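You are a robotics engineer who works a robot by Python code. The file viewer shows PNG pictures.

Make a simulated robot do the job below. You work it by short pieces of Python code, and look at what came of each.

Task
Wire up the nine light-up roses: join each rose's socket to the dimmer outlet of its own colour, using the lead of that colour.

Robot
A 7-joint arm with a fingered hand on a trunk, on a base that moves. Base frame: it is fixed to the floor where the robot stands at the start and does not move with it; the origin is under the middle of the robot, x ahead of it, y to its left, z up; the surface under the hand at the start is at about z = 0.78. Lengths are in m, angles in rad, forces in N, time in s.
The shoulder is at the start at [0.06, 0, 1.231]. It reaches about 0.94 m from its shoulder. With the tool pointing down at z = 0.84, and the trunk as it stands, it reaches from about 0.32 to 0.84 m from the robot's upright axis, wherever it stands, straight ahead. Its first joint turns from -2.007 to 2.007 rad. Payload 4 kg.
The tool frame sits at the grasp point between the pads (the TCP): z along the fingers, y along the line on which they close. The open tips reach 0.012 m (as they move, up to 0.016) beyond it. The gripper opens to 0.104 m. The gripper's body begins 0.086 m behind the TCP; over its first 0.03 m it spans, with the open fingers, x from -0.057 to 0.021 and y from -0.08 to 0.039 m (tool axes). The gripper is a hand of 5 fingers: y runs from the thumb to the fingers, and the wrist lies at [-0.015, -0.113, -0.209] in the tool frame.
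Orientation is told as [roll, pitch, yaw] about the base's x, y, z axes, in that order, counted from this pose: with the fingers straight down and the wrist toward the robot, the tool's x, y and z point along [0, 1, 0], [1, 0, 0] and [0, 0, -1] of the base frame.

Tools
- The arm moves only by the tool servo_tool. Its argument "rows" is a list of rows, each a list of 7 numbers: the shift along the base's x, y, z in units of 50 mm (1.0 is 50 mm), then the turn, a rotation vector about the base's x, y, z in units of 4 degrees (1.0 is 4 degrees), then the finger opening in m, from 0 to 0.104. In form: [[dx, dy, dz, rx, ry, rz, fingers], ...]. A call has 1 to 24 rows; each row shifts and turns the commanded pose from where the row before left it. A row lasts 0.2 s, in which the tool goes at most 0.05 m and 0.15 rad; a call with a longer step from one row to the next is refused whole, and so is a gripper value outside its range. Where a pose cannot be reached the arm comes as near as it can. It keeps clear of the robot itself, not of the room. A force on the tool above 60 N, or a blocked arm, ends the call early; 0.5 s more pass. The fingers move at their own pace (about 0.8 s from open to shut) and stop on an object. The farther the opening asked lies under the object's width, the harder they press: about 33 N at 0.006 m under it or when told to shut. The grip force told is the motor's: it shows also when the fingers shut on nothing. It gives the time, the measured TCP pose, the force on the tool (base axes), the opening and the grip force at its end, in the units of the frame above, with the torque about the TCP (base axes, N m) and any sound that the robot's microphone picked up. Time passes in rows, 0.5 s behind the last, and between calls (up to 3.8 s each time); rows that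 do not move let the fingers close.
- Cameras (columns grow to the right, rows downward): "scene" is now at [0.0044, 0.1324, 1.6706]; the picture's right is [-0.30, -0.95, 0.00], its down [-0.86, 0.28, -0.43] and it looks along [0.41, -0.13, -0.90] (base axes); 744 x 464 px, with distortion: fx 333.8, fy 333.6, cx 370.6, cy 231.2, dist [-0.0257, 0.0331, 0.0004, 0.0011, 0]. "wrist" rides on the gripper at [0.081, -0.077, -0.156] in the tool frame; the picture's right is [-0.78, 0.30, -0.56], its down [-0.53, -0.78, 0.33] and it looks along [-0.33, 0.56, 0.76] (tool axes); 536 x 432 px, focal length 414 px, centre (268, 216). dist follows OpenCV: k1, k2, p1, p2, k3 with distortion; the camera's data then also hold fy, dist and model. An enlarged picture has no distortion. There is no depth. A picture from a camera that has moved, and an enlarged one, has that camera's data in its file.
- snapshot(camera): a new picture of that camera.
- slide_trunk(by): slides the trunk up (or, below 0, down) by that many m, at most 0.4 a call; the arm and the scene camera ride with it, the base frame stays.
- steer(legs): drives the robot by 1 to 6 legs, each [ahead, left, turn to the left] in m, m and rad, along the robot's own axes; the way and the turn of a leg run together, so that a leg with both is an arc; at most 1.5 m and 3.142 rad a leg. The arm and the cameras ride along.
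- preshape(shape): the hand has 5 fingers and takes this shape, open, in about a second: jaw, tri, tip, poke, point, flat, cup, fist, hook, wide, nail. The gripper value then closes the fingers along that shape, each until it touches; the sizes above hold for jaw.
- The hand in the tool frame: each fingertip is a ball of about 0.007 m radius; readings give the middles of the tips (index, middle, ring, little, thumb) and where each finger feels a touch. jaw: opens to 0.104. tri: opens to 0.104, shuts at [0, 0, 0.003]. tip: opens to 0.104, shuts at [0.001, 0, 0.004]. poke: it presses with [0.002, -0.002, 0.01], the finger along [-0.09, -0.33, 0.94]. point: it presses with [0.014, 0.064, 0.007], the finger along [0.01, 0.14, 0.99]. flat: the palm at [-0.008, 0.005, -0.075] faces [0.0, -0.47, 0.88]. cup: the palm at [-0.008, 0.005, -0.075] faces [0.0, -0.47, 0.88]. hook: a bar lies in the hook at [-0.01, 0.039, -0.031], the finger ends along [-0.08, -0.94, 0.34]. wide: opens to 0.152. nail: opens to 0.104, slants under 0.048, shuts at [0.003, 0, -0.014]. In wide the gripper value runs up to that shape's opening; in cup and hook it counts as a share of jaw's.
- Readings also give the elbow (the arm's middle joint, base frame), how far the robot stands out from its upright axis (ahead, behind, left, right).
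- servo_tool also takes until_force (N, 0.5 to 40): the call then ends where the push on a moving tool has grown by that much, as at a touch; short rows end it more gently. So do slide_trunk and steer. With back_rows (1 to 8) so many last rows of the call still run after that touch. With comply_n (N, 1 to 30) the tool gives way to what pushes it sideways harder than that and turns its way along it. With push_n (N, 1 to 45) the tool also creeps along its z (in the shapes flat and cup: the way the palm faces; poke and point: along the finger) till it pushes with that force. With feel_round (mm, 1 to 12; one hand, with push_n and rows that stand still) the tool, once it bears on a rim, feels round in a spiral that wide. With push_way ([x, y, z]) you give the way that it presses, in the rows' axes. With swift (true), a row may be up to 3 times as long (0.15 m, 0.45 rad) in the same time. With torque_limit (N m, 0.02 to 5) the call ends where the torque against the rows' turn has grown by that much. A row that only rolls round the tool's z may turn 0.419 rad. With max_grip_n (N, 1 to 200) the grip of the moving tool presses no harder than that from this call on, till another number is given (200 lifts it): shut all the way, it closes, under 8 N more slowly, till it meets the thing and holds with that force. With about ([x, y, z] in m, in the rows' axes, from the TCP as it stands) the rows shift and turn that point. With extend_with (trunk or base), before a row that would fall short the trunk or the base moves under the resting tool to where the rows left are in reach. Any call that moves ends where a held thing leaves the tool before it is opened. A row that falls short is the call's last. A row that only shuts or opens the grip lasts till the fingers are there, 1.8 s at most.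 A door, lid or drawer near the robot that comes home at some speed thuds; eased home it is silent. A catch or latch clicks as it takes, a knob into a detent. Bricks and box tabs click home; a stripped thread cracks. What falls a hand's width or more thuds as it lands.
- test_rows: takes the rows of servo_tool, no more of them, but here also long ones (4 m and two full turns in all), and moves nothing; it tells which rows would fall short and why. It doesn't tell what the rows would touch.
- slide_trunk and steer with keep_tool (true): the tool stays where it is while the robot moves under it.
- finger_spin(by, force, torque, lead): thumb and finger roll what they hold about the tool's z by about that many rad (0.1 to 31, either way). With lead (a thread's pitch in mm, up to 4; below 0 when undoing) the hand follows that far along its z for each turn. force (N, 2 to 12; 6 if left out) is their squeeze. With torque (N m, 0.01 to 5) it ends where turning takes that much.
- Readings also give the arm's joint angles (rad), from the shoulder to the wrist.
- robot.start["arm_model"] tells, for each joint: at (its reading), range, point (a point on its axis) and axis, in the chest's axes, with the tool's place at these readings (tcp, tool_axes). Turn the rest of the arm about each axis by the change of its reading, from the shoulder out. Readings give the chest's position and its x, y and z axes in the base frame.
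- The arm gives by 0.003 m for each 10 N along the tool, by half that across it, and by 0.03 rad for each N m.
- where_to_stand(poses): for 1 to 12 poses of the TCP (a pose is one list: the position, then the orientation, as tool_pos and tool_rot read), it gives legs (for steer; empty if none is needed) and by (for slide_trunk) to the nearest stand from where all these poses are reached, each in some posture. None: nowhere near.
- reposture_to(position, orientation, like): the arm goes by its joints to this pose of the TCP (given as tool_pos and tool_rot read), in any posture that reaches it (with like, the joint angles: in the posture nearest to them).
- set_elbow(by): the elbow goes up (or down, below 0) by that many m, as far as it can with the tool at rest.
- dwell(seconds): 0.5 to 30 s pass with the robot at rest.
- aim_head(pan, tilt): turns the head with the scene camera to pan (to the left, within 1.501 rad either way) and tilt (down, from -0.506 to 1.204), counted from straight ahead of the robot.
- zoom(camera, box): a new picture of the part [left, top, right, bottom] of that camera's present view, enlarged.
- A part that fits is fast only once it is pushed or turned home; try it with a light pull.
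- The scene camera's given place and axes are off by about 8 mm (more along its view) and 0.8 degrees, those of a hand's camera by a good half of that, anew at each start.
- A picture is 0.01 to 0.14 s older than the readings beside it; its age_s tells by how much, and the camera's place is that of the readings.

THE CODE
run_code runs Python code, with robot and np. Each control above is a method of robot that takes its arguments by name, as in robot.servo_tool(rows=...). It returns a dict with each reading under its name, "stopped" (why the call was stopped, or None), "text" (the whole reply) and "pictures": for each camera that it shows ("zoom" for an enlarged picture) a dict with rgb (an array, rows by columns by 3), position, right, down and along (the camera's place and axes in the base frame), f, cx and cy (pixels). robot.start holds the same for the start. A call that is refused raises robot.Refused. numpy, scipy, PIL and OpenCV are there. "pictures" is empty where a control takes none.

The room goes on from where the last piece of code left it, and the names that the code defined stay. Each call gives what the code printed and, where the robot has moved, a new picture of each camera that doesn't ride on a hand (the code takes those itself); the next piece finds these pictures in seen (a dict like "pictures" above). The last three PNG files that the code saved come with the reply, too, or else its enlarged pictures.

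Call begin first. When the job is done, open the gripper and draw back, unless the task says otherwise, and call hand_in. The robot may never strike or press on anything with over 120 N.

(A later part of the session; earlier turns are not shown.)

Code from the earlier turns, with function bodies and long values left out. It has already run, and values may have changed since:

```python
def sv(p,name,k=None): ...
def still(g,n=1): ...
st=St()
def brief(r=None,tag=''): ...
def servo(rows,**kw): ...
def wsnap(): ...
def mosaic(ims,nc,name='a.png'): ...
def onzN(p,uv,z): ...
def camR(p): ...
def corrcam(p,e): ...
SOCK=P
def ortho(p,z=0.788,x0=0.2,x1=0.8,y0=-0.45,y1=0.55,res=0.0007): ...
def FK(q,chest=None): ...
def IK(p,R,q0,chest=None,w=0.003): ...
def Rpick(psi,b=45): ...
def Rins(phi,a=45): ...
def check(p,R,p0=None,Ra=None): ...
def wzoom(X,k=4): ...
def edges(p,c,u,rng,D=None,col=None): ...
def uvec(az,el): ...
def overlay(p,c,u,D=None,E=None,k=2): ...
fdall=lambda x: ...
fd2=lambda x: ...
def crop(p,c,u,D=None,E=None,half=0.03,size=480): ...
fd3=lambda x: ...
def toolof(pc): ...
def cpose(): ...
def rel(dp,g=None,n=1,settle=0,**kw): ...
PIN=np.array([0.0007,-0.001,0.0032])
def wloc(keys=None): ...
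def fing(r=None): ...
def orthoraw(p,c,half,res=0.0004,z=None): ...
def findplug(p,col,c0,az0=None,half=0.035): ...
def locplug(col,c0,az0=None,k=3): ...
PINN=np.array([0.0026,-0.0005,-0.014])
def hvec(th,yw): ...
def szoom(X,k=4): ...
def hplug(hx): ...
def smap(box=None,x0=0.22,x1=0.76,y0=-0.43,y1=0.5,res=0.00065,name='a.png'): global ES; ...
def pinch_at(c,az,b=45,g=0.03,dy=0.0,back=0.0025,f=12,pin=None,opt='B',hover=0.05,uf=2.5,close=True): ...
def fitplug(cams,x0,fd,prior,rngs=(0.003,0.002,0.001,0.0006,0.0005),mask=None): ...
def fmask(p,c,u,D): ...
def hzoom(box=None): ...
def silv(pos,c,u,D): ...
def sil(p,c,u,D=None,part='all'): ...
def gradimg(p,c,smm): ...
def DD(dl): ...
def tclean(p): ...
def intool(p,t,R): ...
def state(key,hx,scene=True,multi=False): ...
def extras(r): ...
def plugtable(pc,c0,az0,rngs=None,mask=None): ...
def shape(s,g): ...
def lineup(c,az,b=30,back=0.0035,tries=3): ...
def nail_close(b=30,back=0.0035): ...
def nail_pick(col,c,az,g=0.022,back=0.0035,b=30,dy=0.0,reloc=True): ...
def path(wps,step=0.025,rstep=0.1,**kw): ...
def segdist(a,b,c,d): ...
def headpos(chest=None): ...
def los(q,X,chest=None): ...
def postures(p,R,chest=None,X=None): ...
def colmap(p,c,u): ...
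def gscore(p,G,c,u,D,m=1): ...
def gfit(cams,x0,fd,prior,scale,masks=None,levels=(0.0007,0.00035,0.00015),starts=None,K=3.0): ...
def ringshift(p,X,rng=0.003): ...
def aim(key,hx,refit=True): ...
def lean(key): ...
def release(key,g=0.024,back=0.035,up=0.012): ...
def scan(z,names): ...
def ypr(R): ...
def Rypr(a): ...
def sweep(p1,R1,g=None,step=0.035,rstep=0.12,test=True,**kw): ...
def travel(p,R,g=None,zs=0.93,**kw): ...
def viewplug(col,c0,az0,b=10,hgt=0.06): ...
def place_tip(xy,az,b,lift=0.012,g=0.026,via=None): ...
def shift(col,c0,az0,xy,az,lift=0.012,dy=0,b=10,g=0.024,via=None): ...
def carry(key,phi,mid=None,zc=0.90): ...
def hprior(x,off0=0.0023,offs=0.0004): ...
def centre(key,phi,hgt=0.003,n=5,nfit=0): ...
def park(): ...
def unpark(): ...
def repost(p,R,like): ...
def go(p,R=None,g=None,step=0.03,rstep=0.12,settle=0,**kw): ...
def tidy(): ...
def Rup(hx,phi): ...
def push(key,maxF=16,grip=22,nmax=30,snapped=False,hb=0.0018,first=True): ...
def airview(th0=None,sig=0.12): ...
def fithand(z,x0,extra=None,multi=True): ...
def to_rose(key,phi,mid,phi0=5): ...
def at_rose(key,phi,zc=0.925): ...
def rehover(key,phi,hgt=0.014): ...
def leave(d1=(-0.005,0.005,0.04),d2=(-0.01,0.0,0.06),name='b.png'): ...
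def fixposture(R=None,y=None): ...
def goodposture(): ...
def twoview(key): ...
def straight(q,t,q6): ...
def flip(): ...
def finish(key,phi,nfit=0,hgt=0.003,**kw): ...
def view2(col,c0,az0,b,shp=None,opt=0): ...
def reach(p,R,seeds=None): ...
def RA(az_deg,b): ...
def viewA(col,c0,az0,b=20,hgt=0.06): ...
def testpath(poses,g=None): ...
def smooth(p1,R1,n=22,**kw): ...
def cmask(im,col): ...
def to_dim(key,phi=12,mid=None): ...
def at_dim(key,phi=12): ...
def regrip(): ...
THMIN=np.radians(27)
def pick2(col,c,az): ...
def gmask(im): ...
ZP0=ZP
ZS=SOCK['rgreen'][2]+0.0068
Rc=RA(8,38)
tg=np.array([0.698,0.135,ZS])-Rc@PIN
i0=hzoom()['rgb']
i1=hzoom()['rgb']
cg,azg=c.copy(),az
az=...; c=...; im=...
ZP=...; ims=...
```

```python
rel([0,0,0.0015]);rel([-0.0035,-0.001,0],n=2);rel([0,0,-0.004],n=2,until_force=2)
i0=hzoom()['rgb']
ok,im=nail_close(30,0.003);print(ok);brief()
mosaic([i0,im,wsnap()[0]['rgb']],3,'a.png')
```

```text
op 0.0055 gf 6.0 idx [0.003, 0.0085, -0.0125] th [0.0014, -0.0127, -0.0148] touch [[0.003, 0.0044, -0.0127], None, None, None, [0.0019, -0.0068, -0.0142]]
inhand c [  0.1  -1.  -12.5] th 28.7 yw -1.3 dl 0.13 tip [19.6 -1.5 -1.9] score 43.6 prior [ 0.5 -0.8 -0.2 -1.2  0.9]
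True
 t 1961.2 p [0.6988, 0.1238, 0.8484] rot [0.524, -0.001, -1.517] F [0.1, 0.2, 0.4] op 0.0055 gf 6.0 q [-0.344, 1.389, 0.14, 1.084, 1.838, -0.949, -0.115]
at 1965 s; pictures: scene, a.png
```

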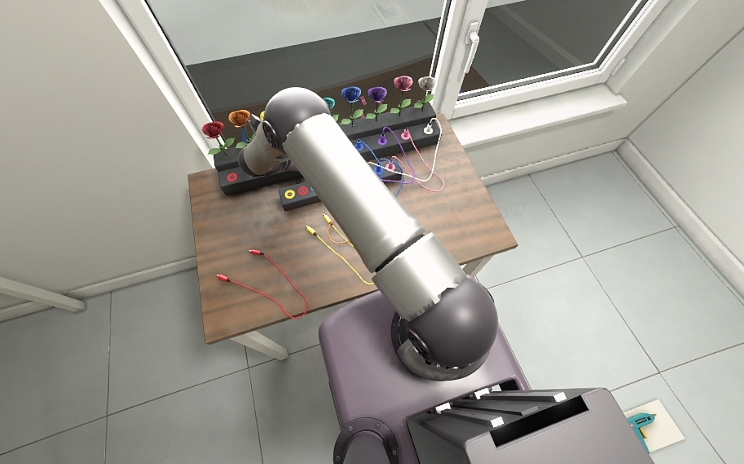

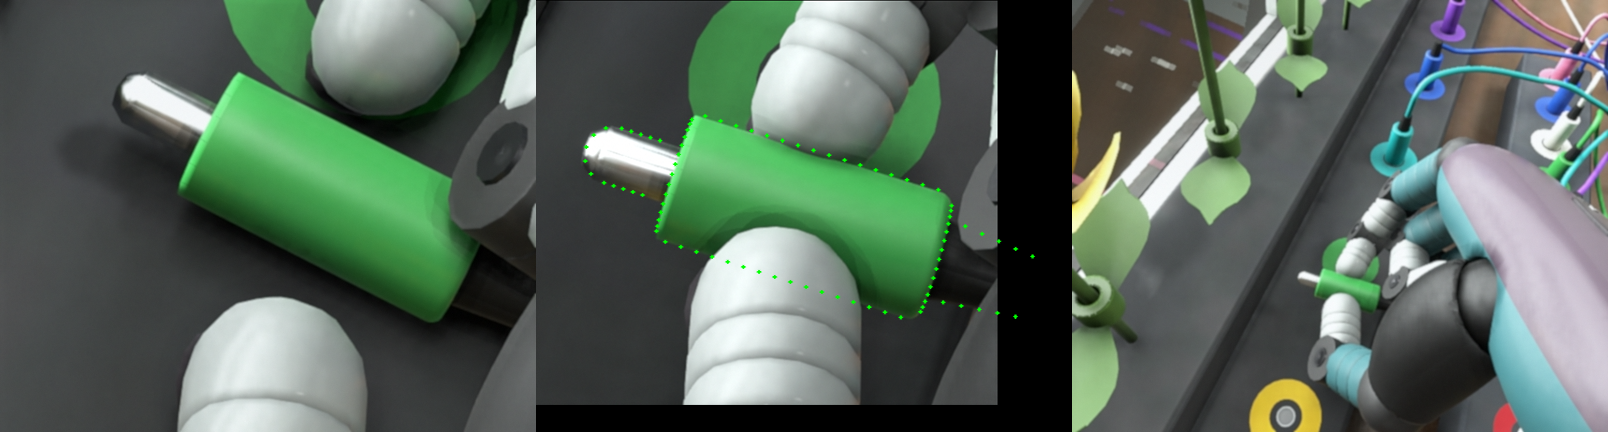

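```python
servo(still(0,3),max_grip_n=14);fing()
sweep([0.675,0.12,0.90],cpose()[1],step=0.012);sweep([0.60,0.08,0.96],Rpick(30,30),step=0.015);fing()
sweep([0.48,-0.05,0.96],Rpick(75,30),step=0.015,rstep=0.08);brief();tidy();fing()
sweep([0.40,-0.18,0.88],Rpick(115,30),step=0.015,rstep=0.08);brief();tidy()
sweep([0.375,-0.215,0.795],Rpick(120,30),step=0.012);fing()
r=rel([0,0,-0.024],n=12,until_force=2);brief()
servo(still(0.024,4),max_grip_n=12);rel([0,0,0.04],n=4);fing()
c,az,im=view2('green',[0.375,-0.215],120,30)
mosaic([im,wsnap()[0]['rgb']],2,'a.png')
```

```text
op 0.0054 gf 6.2 idx [0.003, 0.0085, -0.0125] th [0.003, -0.0131, -0.0151] touch [[0.003, 0.0049, -0.0127], None, None, None, [0.0025, -0.0078, -0.0148]]
op 0.0054 gf 6.6 idx [0.0042, 0.0087, -0.0137] th [0.003, -0.0131, -0.0151] touch [[0.003, 0.0044, -0.0134], None, None, None, [0.0021, -0.0075, -0.014]]
 t 1977.0 p [0.4805, -0.0509, 0.9615] rot [0.518, 0.001, -0.262] F [-0.5, 0.1, -0.1] op 0.0055 gf 6.7 q [0.73, 0.81, 0.307, 2.18, -0.831, -0.524, 0.73] 
op 0.0055 gf 6.7 idx [0.0042, 0.0087, -0.0137] th [0.003, -0.0131, -0.0151] touch [[0.0027, 0.0046, -0.0131], None, None, None, [0.0019, -0.0085, -0.0142]]
 t 1980.0 p [0.4006, -0.1813, 0.8816] rot [0.527, -0.002, 0.441] F [0.3, 0.5, -0.9] op 0.0053 gf 6.0 q [0.913, 1.129, 0.061, 1.644, -2.222, -0.941, 1.223] 
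elbow up [0.913, 1.129, 0.061, 1.644, -2.222, -0.941, 1.223] -> [0.911, 1.129, 0.061, 1.642, -2.222, -0.941, 1.225]
op 0.0053 gf 6.6 idx [0.0049, 0.0084, -0.012] th [0.003, -0.0131, -0.0151] touch [[0.0028, 0.0047, -0.0131], None, None, None, [0.0023, -0.0083, -0.0128]]
 t 1985.5 p [0.3746, -0.2148, 0.7765] rot [0.523, 0.0, 0.523] F [-0.8, 0.5, 1.2] op 0.0052 gf 7.7 q [0.955, 1.433, 0.023, 1.37, -2.297, -0.984, 1.134] STOP stopped in row 12: the force on the tool changed by as much as was asked; the commanded pose now lies on the row's line, as far along as the tool got
op 0.0235 gf 0.1 idx [0.0015, 0.0191, -0.0146] th [0.0023, -0.0198, -0.0146] touch None
plug green [ 0.3766 -0.2235  0.7876] az 138.0 inl 62.0 seed [ 0.3772 -0.2233] 137.2 area 355 rings 1
elbow up [0.962, 1.255, -0.014, 1.449, -2.327, -1.08, 1.192] -> [0.962, 1.255, -0.014, 1.449, -2.327, -1.08, 1.19]
 t 1990.0 p [0.3714, -0.2397, 0.8485] rot [0.525, -0.001, 0.523] F [-0.1, -0.3, -0.7] op 0.0405 gf 0.1 q [0.962, 1.255, -0.014, 1.449, -2.327, -1.08, 1.19]
at 1990 s; pictures: scene, a.png
```

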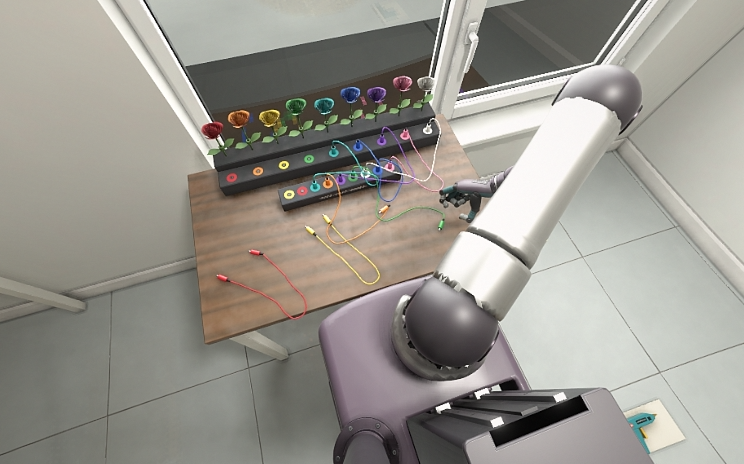

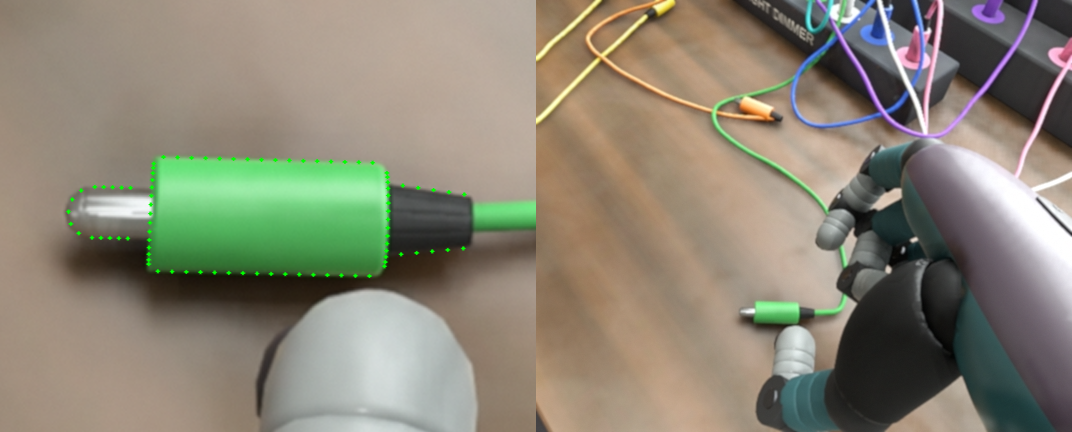

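```python
print(testpath([(c+[0,0,0.03],Rpick(138,30)),(c-Rpick(138,30)@PINN,Rpick(138,30))])[:100])
c,az,im=view2('green',c,138,30)
ok,ims=pick2('green',c,az)
def firm():
    rel([0,0,-0.012],n=2);servo(still(0,5),max_grip_n=22);fing()
    if not st.r.get('touch'): return False,hzoom()['rgb']
    st.hx,im=fithand(hzoom(),st.hx);return st.r['finger_force']>18,im
if ok:
    ok,im2=firm();ims.append(im2);print(ok)
mosaic(ims+[wsnap()[0]['rgb']],2,'a.png')
```

```text
every row is in reach
fingertips at the last pose, as now bent (base frame): [[0.395, -0.205, 0.786]
plug green [ 0.3776 -0.2233  0.7876] az 138.1 inl 54.9 seed [ 0.3775 -0.2226] 137.0 area 356 rings 1
elbow up [0.866, 1.325, -0.04, 1.25, -2.506, -1.255, 1.175] -> [0.866, 1.325, -0.04, 1.25, -2.506, -1.255, 1.175]
 t 1991.9 p [0.3819, -0.2492, 0.8477] rot [0.522, 0.002, 0.837] F [-0.3, -0.2, 0.4] op 0.0405 gf 0.1 q [0.866, 1.325, -0.04, 1.25, -2.506, -1.255, 1.175] 
down at [-1.0769  0.2206  1.0461] []
op 0.0203 gf 0.1 idx [0.0031, 0.018, -0.0133] th [0.0017, -0.0188, -0.0143] touch None
lineup: along -0.6 left 1.7 yaw 3.0 score 67.3
op 0.0047 gf 12.0 idx [0.0038, 0.0083, -0.0136] th [0.0028, -0.0129, -0.0149] touch [[0.0041, 0.0044, -0.0116], None, None, None, [0.0029, -0.0083, -0.013]]
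inhand c [  4.1  -2.1 -11.2] th 28.6 yw -2.2 dl 0.03 tip [23.6 -3.  -0.6] score 39.2 prior [-0.6 -0.  -0.4 -1.2  0.2]
True
 t 2001.2 p [0.3767, -0.2238, 0.7973] rot [0.528, -0.005, 0.835] F [0.0, 0.4, -0.4] op 0.0047 gf 12.0 q [0.846, 1.424, -0.033, 1.248, -2.468, -1.175, 1.124] 
op 0.0035 gf 10.1 idx [0.0038, 0.0083, -0.0136] th [0.0016, -0.0128, -0.0154] touch [[0.0029, 0.0034, -0.0118], None, None, None, [0.0023, -0.0082, -0.0119]]
inhand c [  4.   -2.7 -11. ] th 28.2 yw -2.1 dl -0.05 tip [23.6 -3.5 -0.5] score 36.5 prior [-1.5  0.5 -0.4 -1.6 -0.3]
False
at 2003 s; pictures: scene, a.png
```

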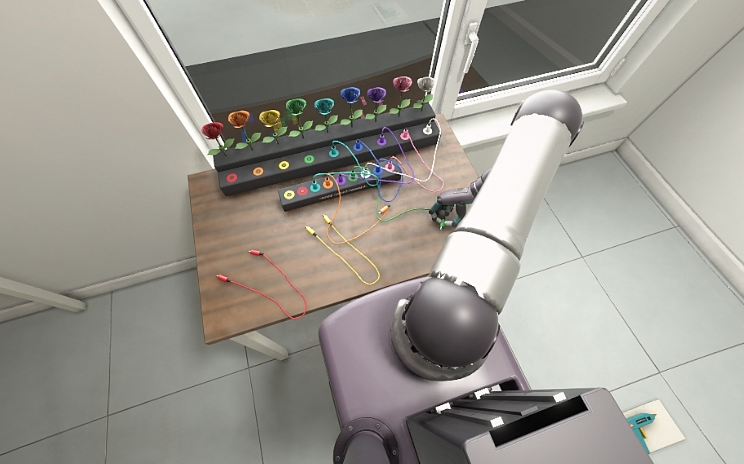

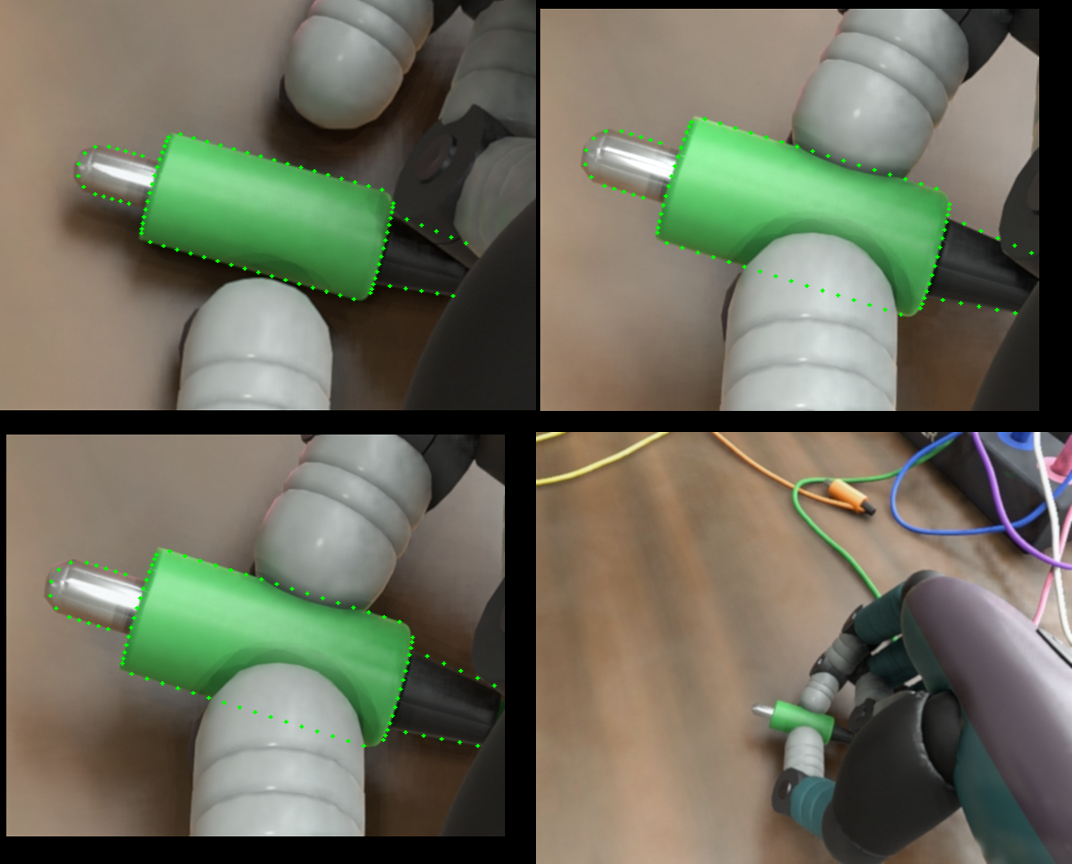

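```python
r=rel([0,0,-0.014],n=7,until_force=2.0);brief()
servo(still(0.017,3),max_grip_n=12);fing()
servo(still(0.0,1),max_grip_n=5,push_n=7,push_way=[0,0,-1]);servo(still(0.0,3),push_n=7,push_way=[0,0,-1]);brief();fing()
servo(still(0.0,4),max_grip_n=12);fing();servo(still(0.0,4),max_grip_n=22);fing();brief()
r=rel([0,0,0.012],n=4,settle=2);fing()
st.th0=np.radians(30);st.thsig=0.02;st.hx,im=fithand(hzoom(),st.hx)
mosaic([im,wsnap()[0]['rgb']],2,'a.png')
```

```text
t 2005.2 p [0.3747, -0.2229, 0.7752] rot [0.526, -0.004, 0.837] F [0.7, 0.5, 0.2] op 0.0041 gf 12.2 q [0.843, 1.484, -0.042, 1.197, -2.456, -1.171, 1.115] STOP stopped in row 7: the force on the tool changed by as much as was asked; the commanded pose now lies on the row's line, as far along as the tool got
op 0.0179 gf 0.0 idx [0.0027, 0.0157, -0.0145] th [0.0023, -0.0178, -0.0149] touch None
 t 2009.5 p [0.3768, -0.2211, 0.7746] rot [0.525, -0.004, 0.838] F [0.11, 0.11, 6.77] op 0.007 gf 4.9 q [0.841, 1.489, -0.042, 1.19, -2.454, -1.173, 1.114] 
op 0.007 gf 4.9 idx [0.0044, 0.009, -0.0141] th [0.0039, -0.0134, -0.0159] touch [[0.0034, 0.0034, -0.0114], None, None, None, [0.0029, -0.007, -0.0137]]
op 0.0065 gf 11.8 idx [0.0044, 0.009, -0.0141] th [0.0039, -0.0134, -0.0159] touch [[0.0048, 0.0041, -0.0101], None, None, None, [0.0043, -0.0082, -0.0124]]
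op 0.0062 gf 21.6 idx [0.0044, 0.009, -0.0141] th [0.0031, -0.0123, -0.016] touch [[0.0044, 0.0036, -0.0098], None, None, None, [0.0052, -0.0083, -0.0111]]
 t 2011.3 p [0.3767, -0.2211, 0.7745] rot [0.525, -0.004, 0.838] F [0.36, 0.26, 6.8] op 0.0062 gf 21.6 q [0.841, 1.489, -0.042, 1.192, -2.454, -1.173, 1.114] 
op 0.0052 gf 10.1 idx [0.0048, 0.0087, -0.0134] th [0.0028, -0.0114, -0.016] touch [[0.0025, 0.0043, -0.011], None, None, None, [0.0036, -0.0064, -0.0125]]
inhand c [  4.9  -1.9 -11.3] th 28.3 yw -4.2 dl -0.1 tip [24.4 -3.5 -0.8] score 36.0 prior [-1.5  0.6 -0.7 -1.5 -0.7]
at 2013 s; pictures: scene, a.png
```

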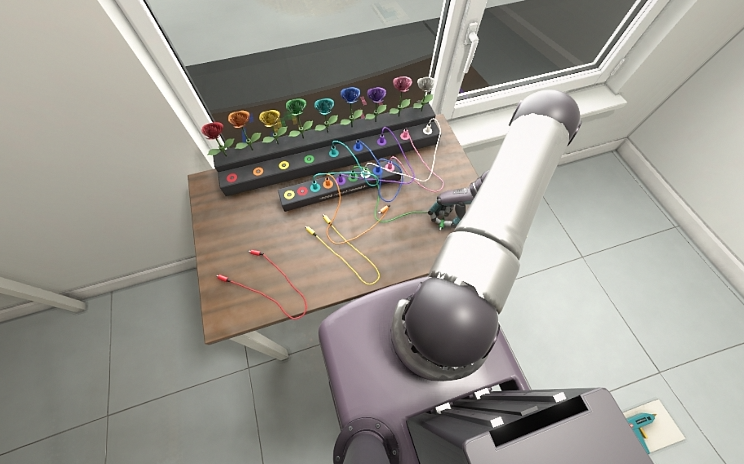

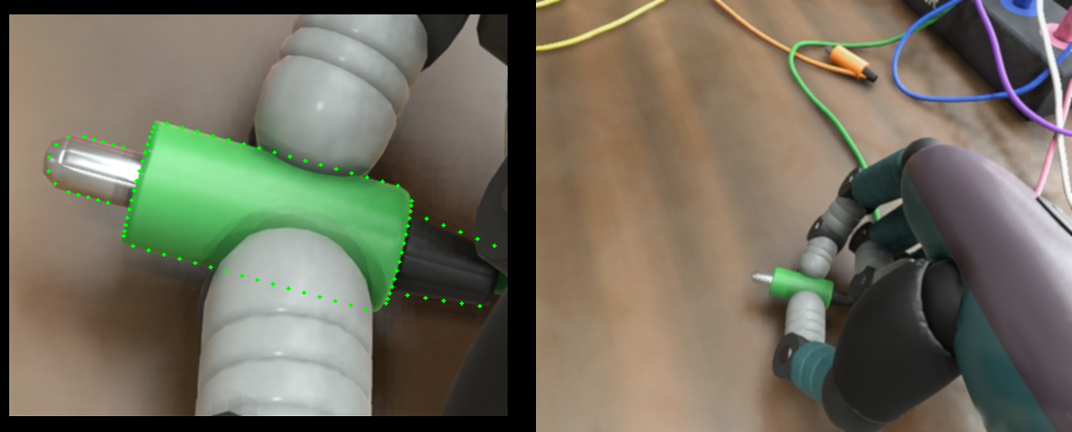

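```python
key='rgreen'
t,R=cpose();sweep([0.39,-0.22,0.90],R,step=0.02)
sweep([0.45,-0.10,0.98],Rins(10,10),step=0.02);brief();tidy()
sweep([0.53,0.05,0.97],Rins(10,60),step=0.015,rstep=0.08);tidy();servo(still(0,2));fing();brief()
ims=airview()
sweep([0.62,SOCK[key][1],0.96],Rins(45,60),step=0.02,rstep=0.08);brief();tidy()
ims+=at_rose(key,73,zc=0.96)
mosaic(ims,3,'a.png')
```

```text
t 2017.1 p [0.4493, -0.1002, 0.9787] rot [-0.175, 0.005, 0.18] F [0.2, 0.0, -0.2] op 0.004 gf 9.8 q [0.367, 0.583, 0.016, 2.276, -0.473, -0.396, -0.094] 
op 0.0041 gf 13.5 idx [0.0051, 0.0081, -0.013] th [0.0042, -0.0117, -0.0157] touch [[0.0036, 0.0029, -0.011], None, None, None, [0.0021, -0.0067, -0.0102]]
 t 2021.3 p [0.5302, 0.0529, 0.9675] rot [-1.046, -0.004, 0.177] F [0.1, -0.03, -0.36] op 0.0041 gf 13.5 q [-1.168, 1.208, -0.73, 1.89, 1.787, -0.501, -1.504] 
inhand c [  5.6  -2.  -10.4] th 20.8 yw -0.7 dl -0.4 tip [26.3 -2.3 -2.5] score 35.6 prior [-1.3  2.7 -0.1 -1.1 -2.7]
rings 8 11
 t 2023.3 p [0.6196, 0.096, 0.9595] rot [-1.049, 0.0, 0.786] F [0.1, -0.5, 0.2] op 0.0036 gf 10.3 q [-0.937, 1.185, -0.663, 1.892, 0.438, -0.693, -0.707] 
op 0.0015 gf 9.8 idx [0.0051, 0.0064, -0.0129] th [0.0019, -0.0127, -0.0142] touch [[0.0011, 0.0054, -0.0078], None, None, None, [-0.0005, -0.0072, -0.0074]]
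 t 2031.5 p [0.7113, 0.0942, 0.8659] rot [-1.103, -0.014, 1.272] F [0.31, -0.12, -0.1] op 0.0015 gf 9.8 q [-0.538, 1.496, -0.599, 1.487, -0.155, -1.061, -0.602] 
inhand c [  5.2  -3.5 -10. ] th 23.9 yw -3.5 dl -0.23 tip [25.4 -4.8 -1. ] score 32.5 prior [-1.2  0.7 -0.6  1.8 -1.5]
tip-socket mm [-0.4 -3.  11.8] axis [-0.061 -0.031 -0.998] ringshift mm [-0.5  0. ] q 0.32
at 2032 s; pictures: scene, a.png
```

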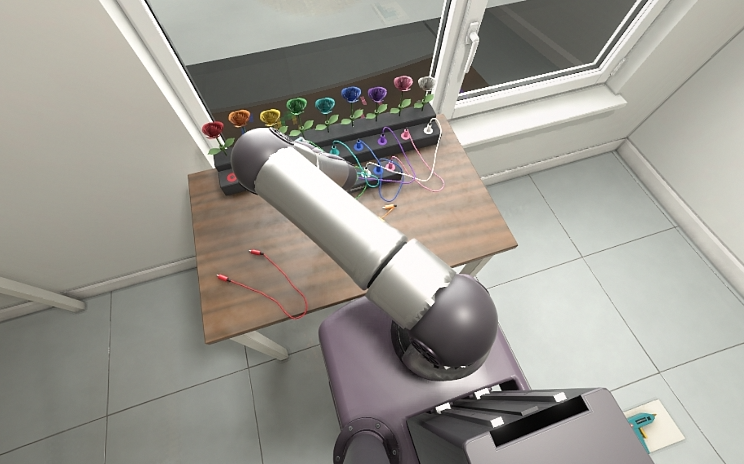

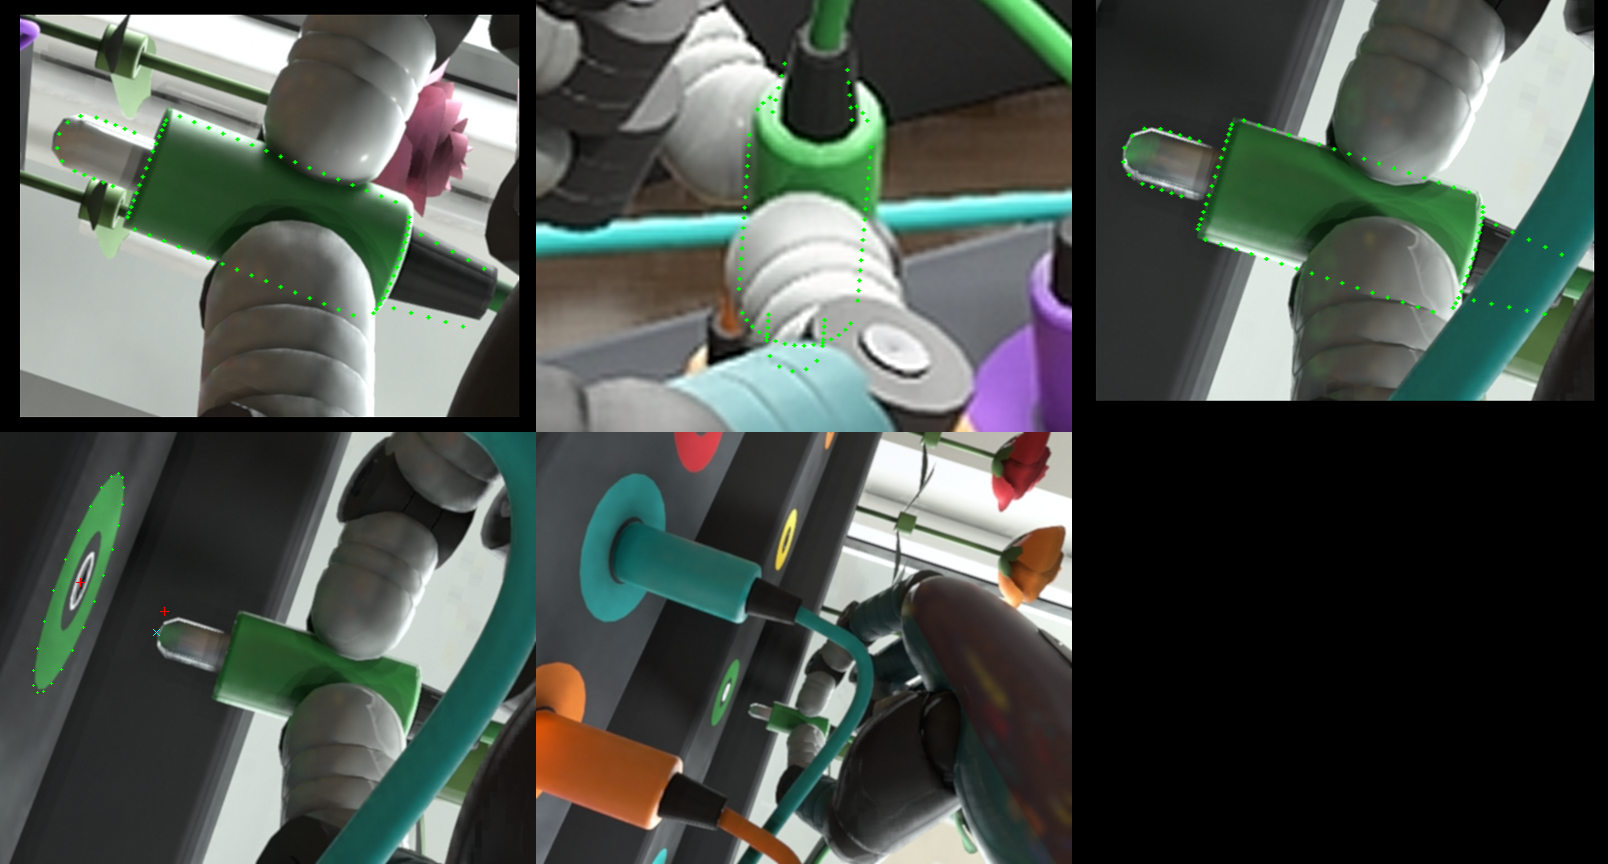

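```python
t,R=cpose()
sweep([0.685,0.10,0.905],R,step=0.02,max_grip_n=6);fing()
sweep([0.61,0.09,0.955],Rins(55,45),step=0.03);fing()
if st.r.get('touch'):
    sweep([0.47,-0.03,0.93],Rins(25,-5),step=0.04,rstep=0.14);fing();brief()
    sweep([0.385,-0.17,0.83],Rpick(120,25),step=0.04,rstep=0.14);fing();brief()
    sweep([0.38,-0.19,0.795],Rpick(120,25),step=0.015);fing()
mosaic([hzoom()['rgb'],wsnap()[0]['rgb']],2,'a.png')
```

```text
op 0.0015 gf 3.4 idx [0.0032, 0.007, -0.0128] th [0.0019, -0.0127, -0.0142] touch [[0.001, 0.0044, -0.0091], None, None, None, [-0.0017, -0.0072, -0.0069]]
op 0.0015 gf 3.2 idx [0.0032, 0.007, -0.0128] th [0.0019, -0.0127, -0.0142] touch [[0.0026, 0.0038, -0.0078], None, None, None, [-0.0008, -0.0074, -0.0072]]
op 0.0015 gf 2.7 idx [0.0032, 0.007, -0.0128] th [0.0019, -0.0127, -0.0142] touch [[0.0007, 0.0039, -0.0079], None, None, None, [0.0, -0.0066, -0.007]]
 t 2036.6 p [0.4684, -0.0333, 0.9284] rot [0.085, 0.003, 0.438] F [0.3, -0.2, -0.5] op 0.0015 gf 2.7 q [0.204, 0.806, -0.143, 2.096, -1.204, -0.611, 0.59] 
op 0.0015 gf 3.3 idx [0.0032, 0.007, -0.0128] th [0.0019, -0.0127, -0.0142] touch [[0.0011, 0.0043, -0.0084], None, None, None, [-0.0006, -0.0068, -0.0073]]
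 t 2038.3 p [0.3849, -0.1666, 0.8305] rot [0.433, 0.003, 0.521] F [0.6, 0.5, 0.2] op 0.0015 gf 3.3 q [0.592, 1.25, -0.302, 1.677, -1.813, -1.084, 0.864] 
op 0.0015 gf 3.3 idx [0.0032, 0.007, -0.0128] th [0.0019, -0.0127, -0.0142] touch [[0.0007, 0.0048, -0.0081], None, None, None, [-0.0006, -0.0067, -0.0065]]
at 2040 s; pictures: scene, a.png
```

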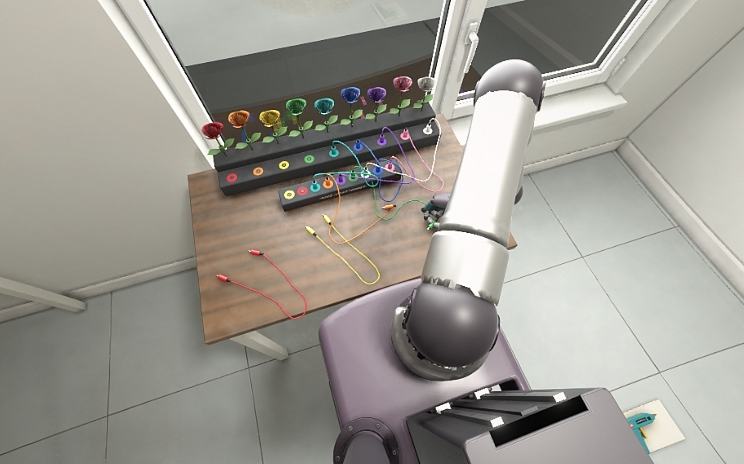

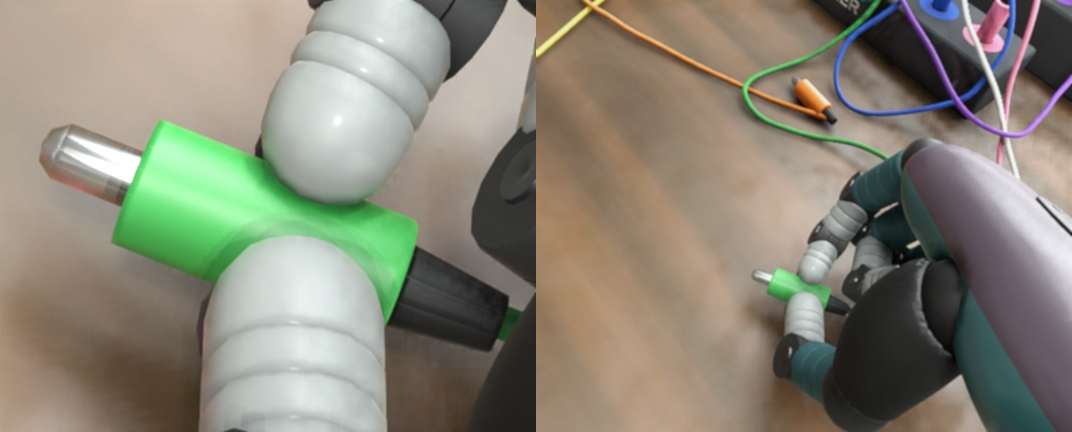

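```python
r=rel([0,0,-0.02],n=10,until_force=1.5);brief()
servo(still(0.024,4),max_grip_n=12);rel([0,0,0.04],n=4);fing()
def nail_close(b=30,back=0.0035):
    servo(still(0.0,1),max_grip_n=5,push_n=4,push_way=[0,0,-1]);servo(still(0.0,2));servo(still(0.0,4),max_grip_n=8)
    r=rel([0,0,0.024],n=4,settle=1);fing()
    if r['stopped'] or not r.get('touch'): print('LOST',r['stopped']);return False,hzoom()['rgb']
    st.th0=np.radians(b);st.hx,im=fithand(hzoom(),np.r_[PINN+back*hvec(st.th0,0)+[0,-0.0015,0.001],st.th0,0])
    return True,im
def pick2(col,c,az):
    st.thsig=0.02
    ok,ims=nail_pick(col,c,az,reloc=False,g=0.021,back=0.003)
    if ok and st.r['finger_force']<6.5:
        print('weak grip, again');ok,im=regrip();ims[-1]=im
    print(ok);brief();return ok,ims
def push(key,maxF=16,grip=22,nmax=30,snapped=False,hb=0.0018,first=True):
    t,R=cpose();h=-R[:,2].copy();h[2]=0;h/=np.linalg.norm(h)
    extra=0.024*max(0,THMIN-st.hx[3]) if first else 0
    F=np.zeros(3);log=[];z0=st.r['tool_pos'][2];k=-1;sh=0;gl=0
    for i in range(nmax):
        ds=min(0.0003+extra/4,hb+extra-sh) if (F[2]>2.3 and not snapped) else 0;sh+=ds
        kw={}
        if F[2]>2.3 and gl<1: kw=dict(max_grip_n=14);gl=1
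        elif F[2]>5 and gl<2: kw=dict(max_grip_n=grip);gl=2
        r=rel(h*ds+[0,0,-0.001],settle=2,**kw)
        F=np.array(r.get('mean force',r['wrist_force']));log.append('%.1f:(%.1f %.1f %.1f g%.0f)%s'%((r['tool_pos'][2]-z0)*1000,F@h,F@R[:,1],F[2],r['finger_force'],'*'+str(r['heard']) if 'heard' in r else ''))
        if 'heard' in r and 'snap' in str(r['heard']): snapped=True;k=i
        if r['stopped'] or not r.get('touch'): print('STOP',r['stopped']);break
        if F[2]>maxF or (snapped and i>k and F[2]>11): break
    print(' '.join(log));fing();return snapped
c,az,im=view2('green',[0.38,-0.19],125,30)
mosaic([im,wsnap()[0]['rgb']],2,'a.png')
```

```text
t 2042.4 p [0.3802, -0.1906, 0.7799] rot [0.433, 0.001, 0.523] F [-0.2, -0.7, -0.3] op 0.0022 gf 3.3 q [0.641, 1.405, -0.307, 1.515, -1.812, -1.1, 0.855] STOP stopped in row 10: the force on the tool changed by as much as was asked; the commanded pose now lies on the row's line, as far along as the tool got
op 0.024 gf 0.0 idx [0.003, 0.0201, -0.0132] th [0.0013, -0.0196, -0.0151] touch None
no plug
 t 2046.8 p [0.3782, -0.2145, 0.8476] rot [0.529, -0.002, 0.605] F [0.23, -0.44, -0.17] op 0.0408 gf 0.2 q [0.634, 1.309, -0.389, 1.468, -1.981, -1.302, 1.011]
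at 2047 s; pictures: scene, a.png
```

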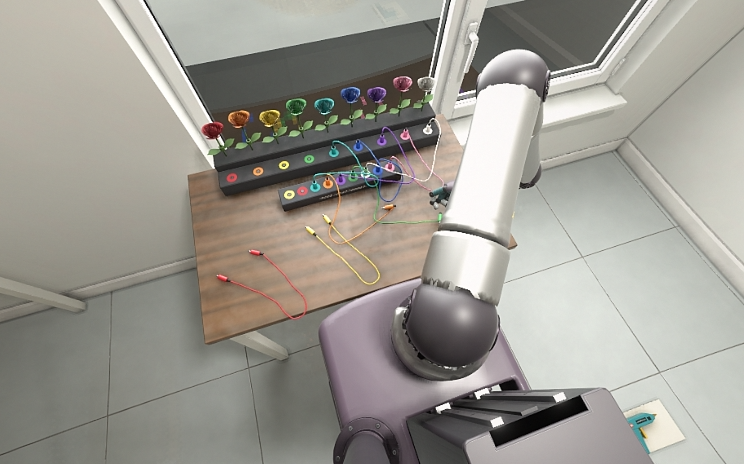

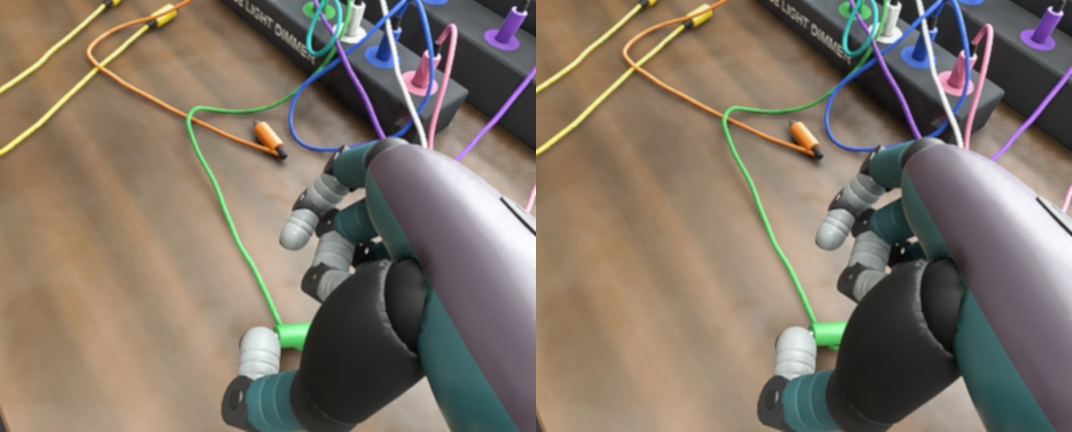

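```python
p,e,ks,rm=wloc();cc=onzN(corrcam(p,e),[[297,336]],ZP)[0];print(cc)
c,az,im=view2('green',cc,140,10,'tip')
mosaic([im,wsnap()[0]['rgb']],2,'a.png')
```

```text
[ 0.3977 -0.2301  0.7876]
plug green [ 0.3989 -0.2282  0.7876] az 146.6 inl 40.9 seed [ 0.3998 -0.2298] 142.1 area 403 rings 1
 t 2051.7 p [0.405, -0.2542, 0.8486] rot [0.171, -0.001, 0.875] F [-0.17, 0.17, -0.34] op 0.0396 gf 0.1 q [0.604, 1.241, -0.389, 1.477, -1.986, -1.162, 0.654]
at 2052 s; pictures: scene, a.png
```

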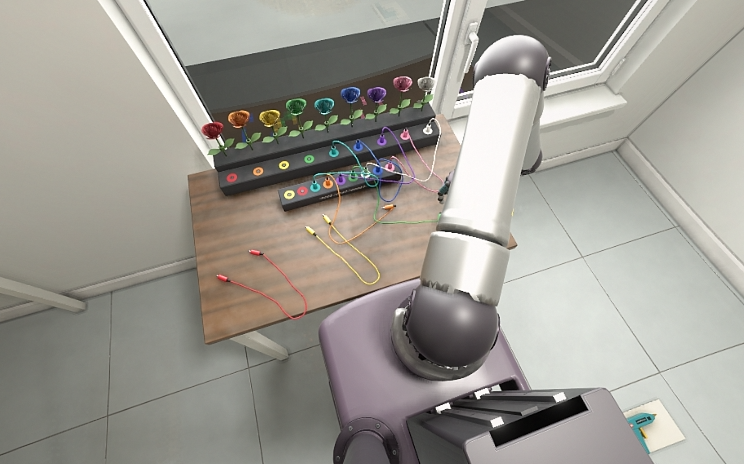

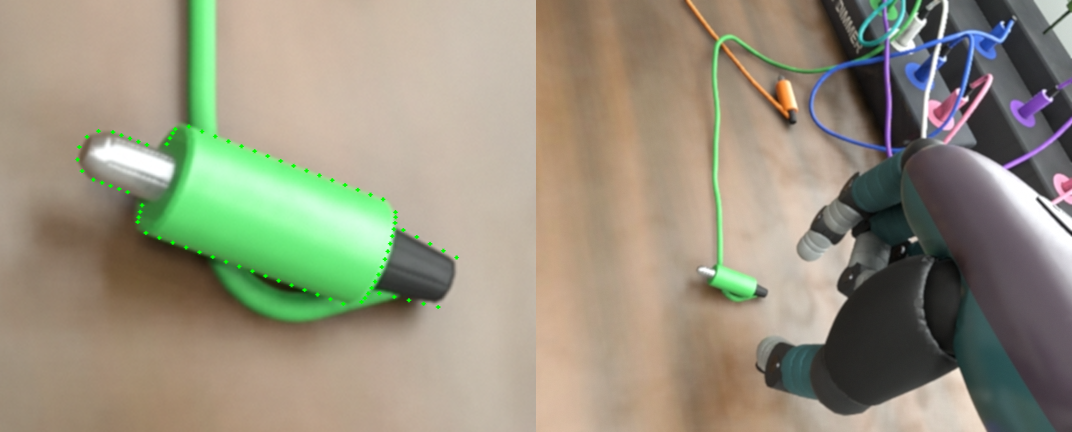

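```python
ok=pinch_at(c,az,b=10,g=0.032,dy=0.001,hover=0.03,f=7,back=0.0)
i1=hzoom()['rgb']
if ok and st.r.get('touch'):
    ok=place_tip([0.375,-0.275],np.radians(140),10,lift=0.035,via=[[0.37,-0.29]])
    i2=wsnap()[0]['rgb']
    c,az,im2=view2('green',[0.375,-0.275],140,30,'nail')
    mosaic([i1,i2,im2,wsnap()[0]['rgb']],2,'a.png')
else: mosaic([i1,wsnap()[0]['rgb']],2,'a.png')
```

```text
down at [0.7012 0.0347 1.6801] []
op 0.034 gf 0.1 idx [0.0002, 0.0231, 0.0045] th [0.0001, -0.024, 0.0027] touch None
op 0.0052 gf 7.1 idx [0.0007, 0.0094, 0.004] th [-0.0013, -0.0119, 0.0022] touch [[0.0005, 0.0058, 0.0046], None, None, None, [-0.0007, -0.0067, 0.0042]]
op 0.0052 gf 6.7 idx [0.0014, 0.0103, 0.0047] th [-0.0013, -0.0119, 0.0022] touch [[0.0011, 0.0058, 0.0054], None, None, None, [-0.0013, -0.0071, 0.0037]]
plug green [ 0.375  -0.2725  0.7876] az 141.5 inl 40.5 seed [ 0.3751 -0.2722] 138.8 area 378 rings 1
elbow up [0.691, 1.464, -0.482, 1.044, -2.155, -1.545, 1.035] -> [0.84, 1.414, -0.19, 1.044, -2.435, -1.429, 1.138]
 t 2075.0 p [0.3808, -0.299, 0.8472] rot [0.522, 0.006, 0.875] F [0.1, 0.0, 0.1] op 0.0403 gf 0.1 q [0.84, 1.414, -0.19, 1.044, -2.435, -1.429, 1.138]
at 2075 s; pictures: scene, a.png
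```

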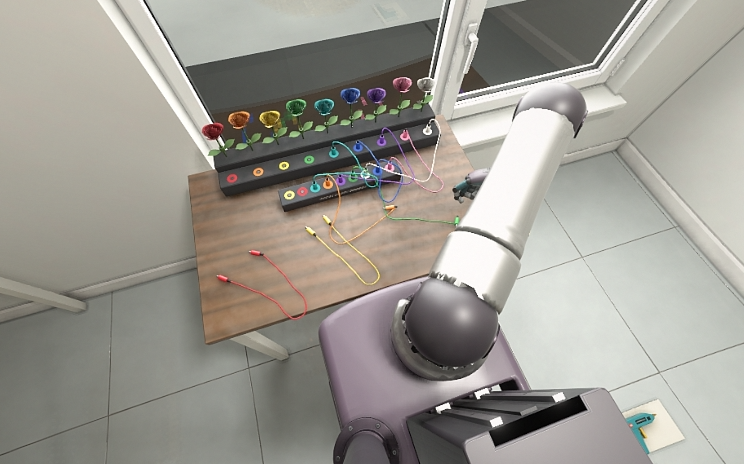

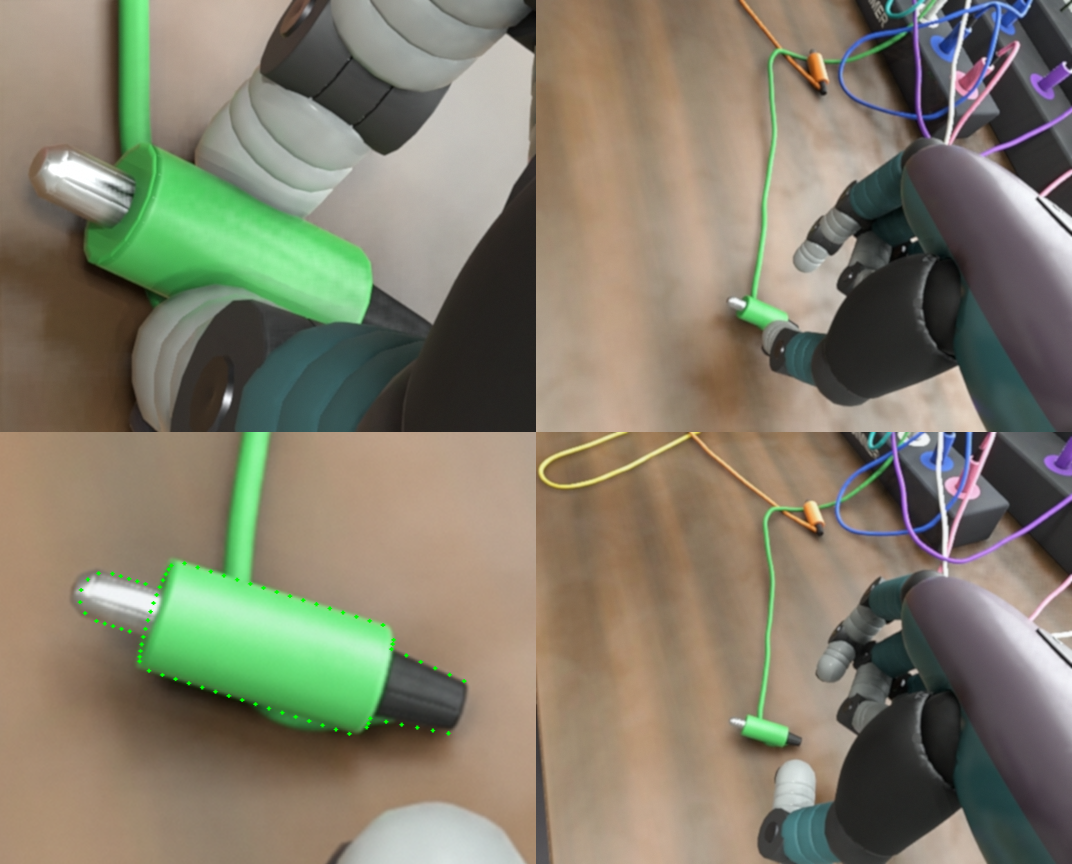

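```python
st.thsig=0.1
ok,ims=nail_pick('green',c,az,reloc=False,g=0.023,back=0.003);brief()
if ok:
    sweep([0.39,-0.24,0.92],Rpick(130,30),step=0.015);fing();ims.append(wsnap()[0]['rgb'])
    sweep([0.44,-0.02,0.97],Rpick(115,30),step=0.015);fing();brief();tidy();ims.append(wsnap()[0]['rgb'])
    sweep([0.41,0.16,0.89],Rpick(118,30),step=0.015);fing();brief();ims.append(wsnap()[0]['rgb'])
mosaic(ims,3,'a.png');sv(szoom([0.48,0.03,0.82],3),'b.png',1.5)
```

```text
down at [ 0.5038 -0.7512  1.819 ] []
op 0.0227 gf 0.1 idx [0.0035, 0.0196, -0.013] th [0.0024, -0.0201, -0.0144] touch None
lineup: along -0.4 left -1.0 yaw -0.2 score 51.1
op 0.0059 gf 3.4 idx [0.004, 0.0098, -0.0134] th [0.0027, -0.0129, -0.0149] touch [[0.004, 0.0048, -0.0127], None, None, None, [0.0037, -0.0072, -0.0138]]
inhand c [  5.1  -0.6 -11.1] th 22.4 yw -3.9 dl -0.03 tip [25.5 -2.1 -2.6] score 35.1 prior [ 0.6 -0.3 -0.7 -1.3 -0.2]
 t 2084.3 p [0.3723, -0.272, 0.7948] rot [0.526, -0.002, 0.895] F [-0.2, -0.4, 0.2] op 0.0059 gf 3.4 q [0.819, 1.518, -0.178, 1.031, -2.417, -1.358, 1.093] 
op 0.0059 gf 3.8 idx [0.004, 0.0098, -0.0134] th [0.0027, -0.0129, -0.0149] touch [[0.0036, 0.0053, -0.0134], None, None, None, [0.0041, -0.0073, -0.0142]]
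op 0.0071 gf 4.0 idx [0.0027, 0.0097, -0.0145] th [0.0027, -0.0129, -0.0149] touch [[0.0034, 0.005, -0.0137], None, None, None, [0.0027, -0.0068, -0.0135]]
 t 2090.3 p [0.438, -0.0178, 0.9704] rot [0.516, 0.006, 0.436] F [-0.2, 0.6, 0.6] op 0.0071 gf 4.0 q [0.534, 0.799, 0.056, 2.009, -1.854, -0.798, 1.234] 
op 0.0071 gf 3.9 idx [0.0027, 0.0097, -0.0145] th [0.0027, -0.0129, -0.0149] touch [[0.0031, 0.0054, -0.0133], None, None, None, [0.0025, -0.0068, -0.0144]]
 t 2094.1 p [0.4108, 0.159, 0.8918] rot [0.527, -0.001, 0.493] F [0.5, 0.4, -1.4] op 0.0071 gf 3.9 q [0.26, 1.045, 0.267, 2.105, -1.105, -0.597, 0.634]
at 2094 s; pictures: scene, a.png, b.png
```

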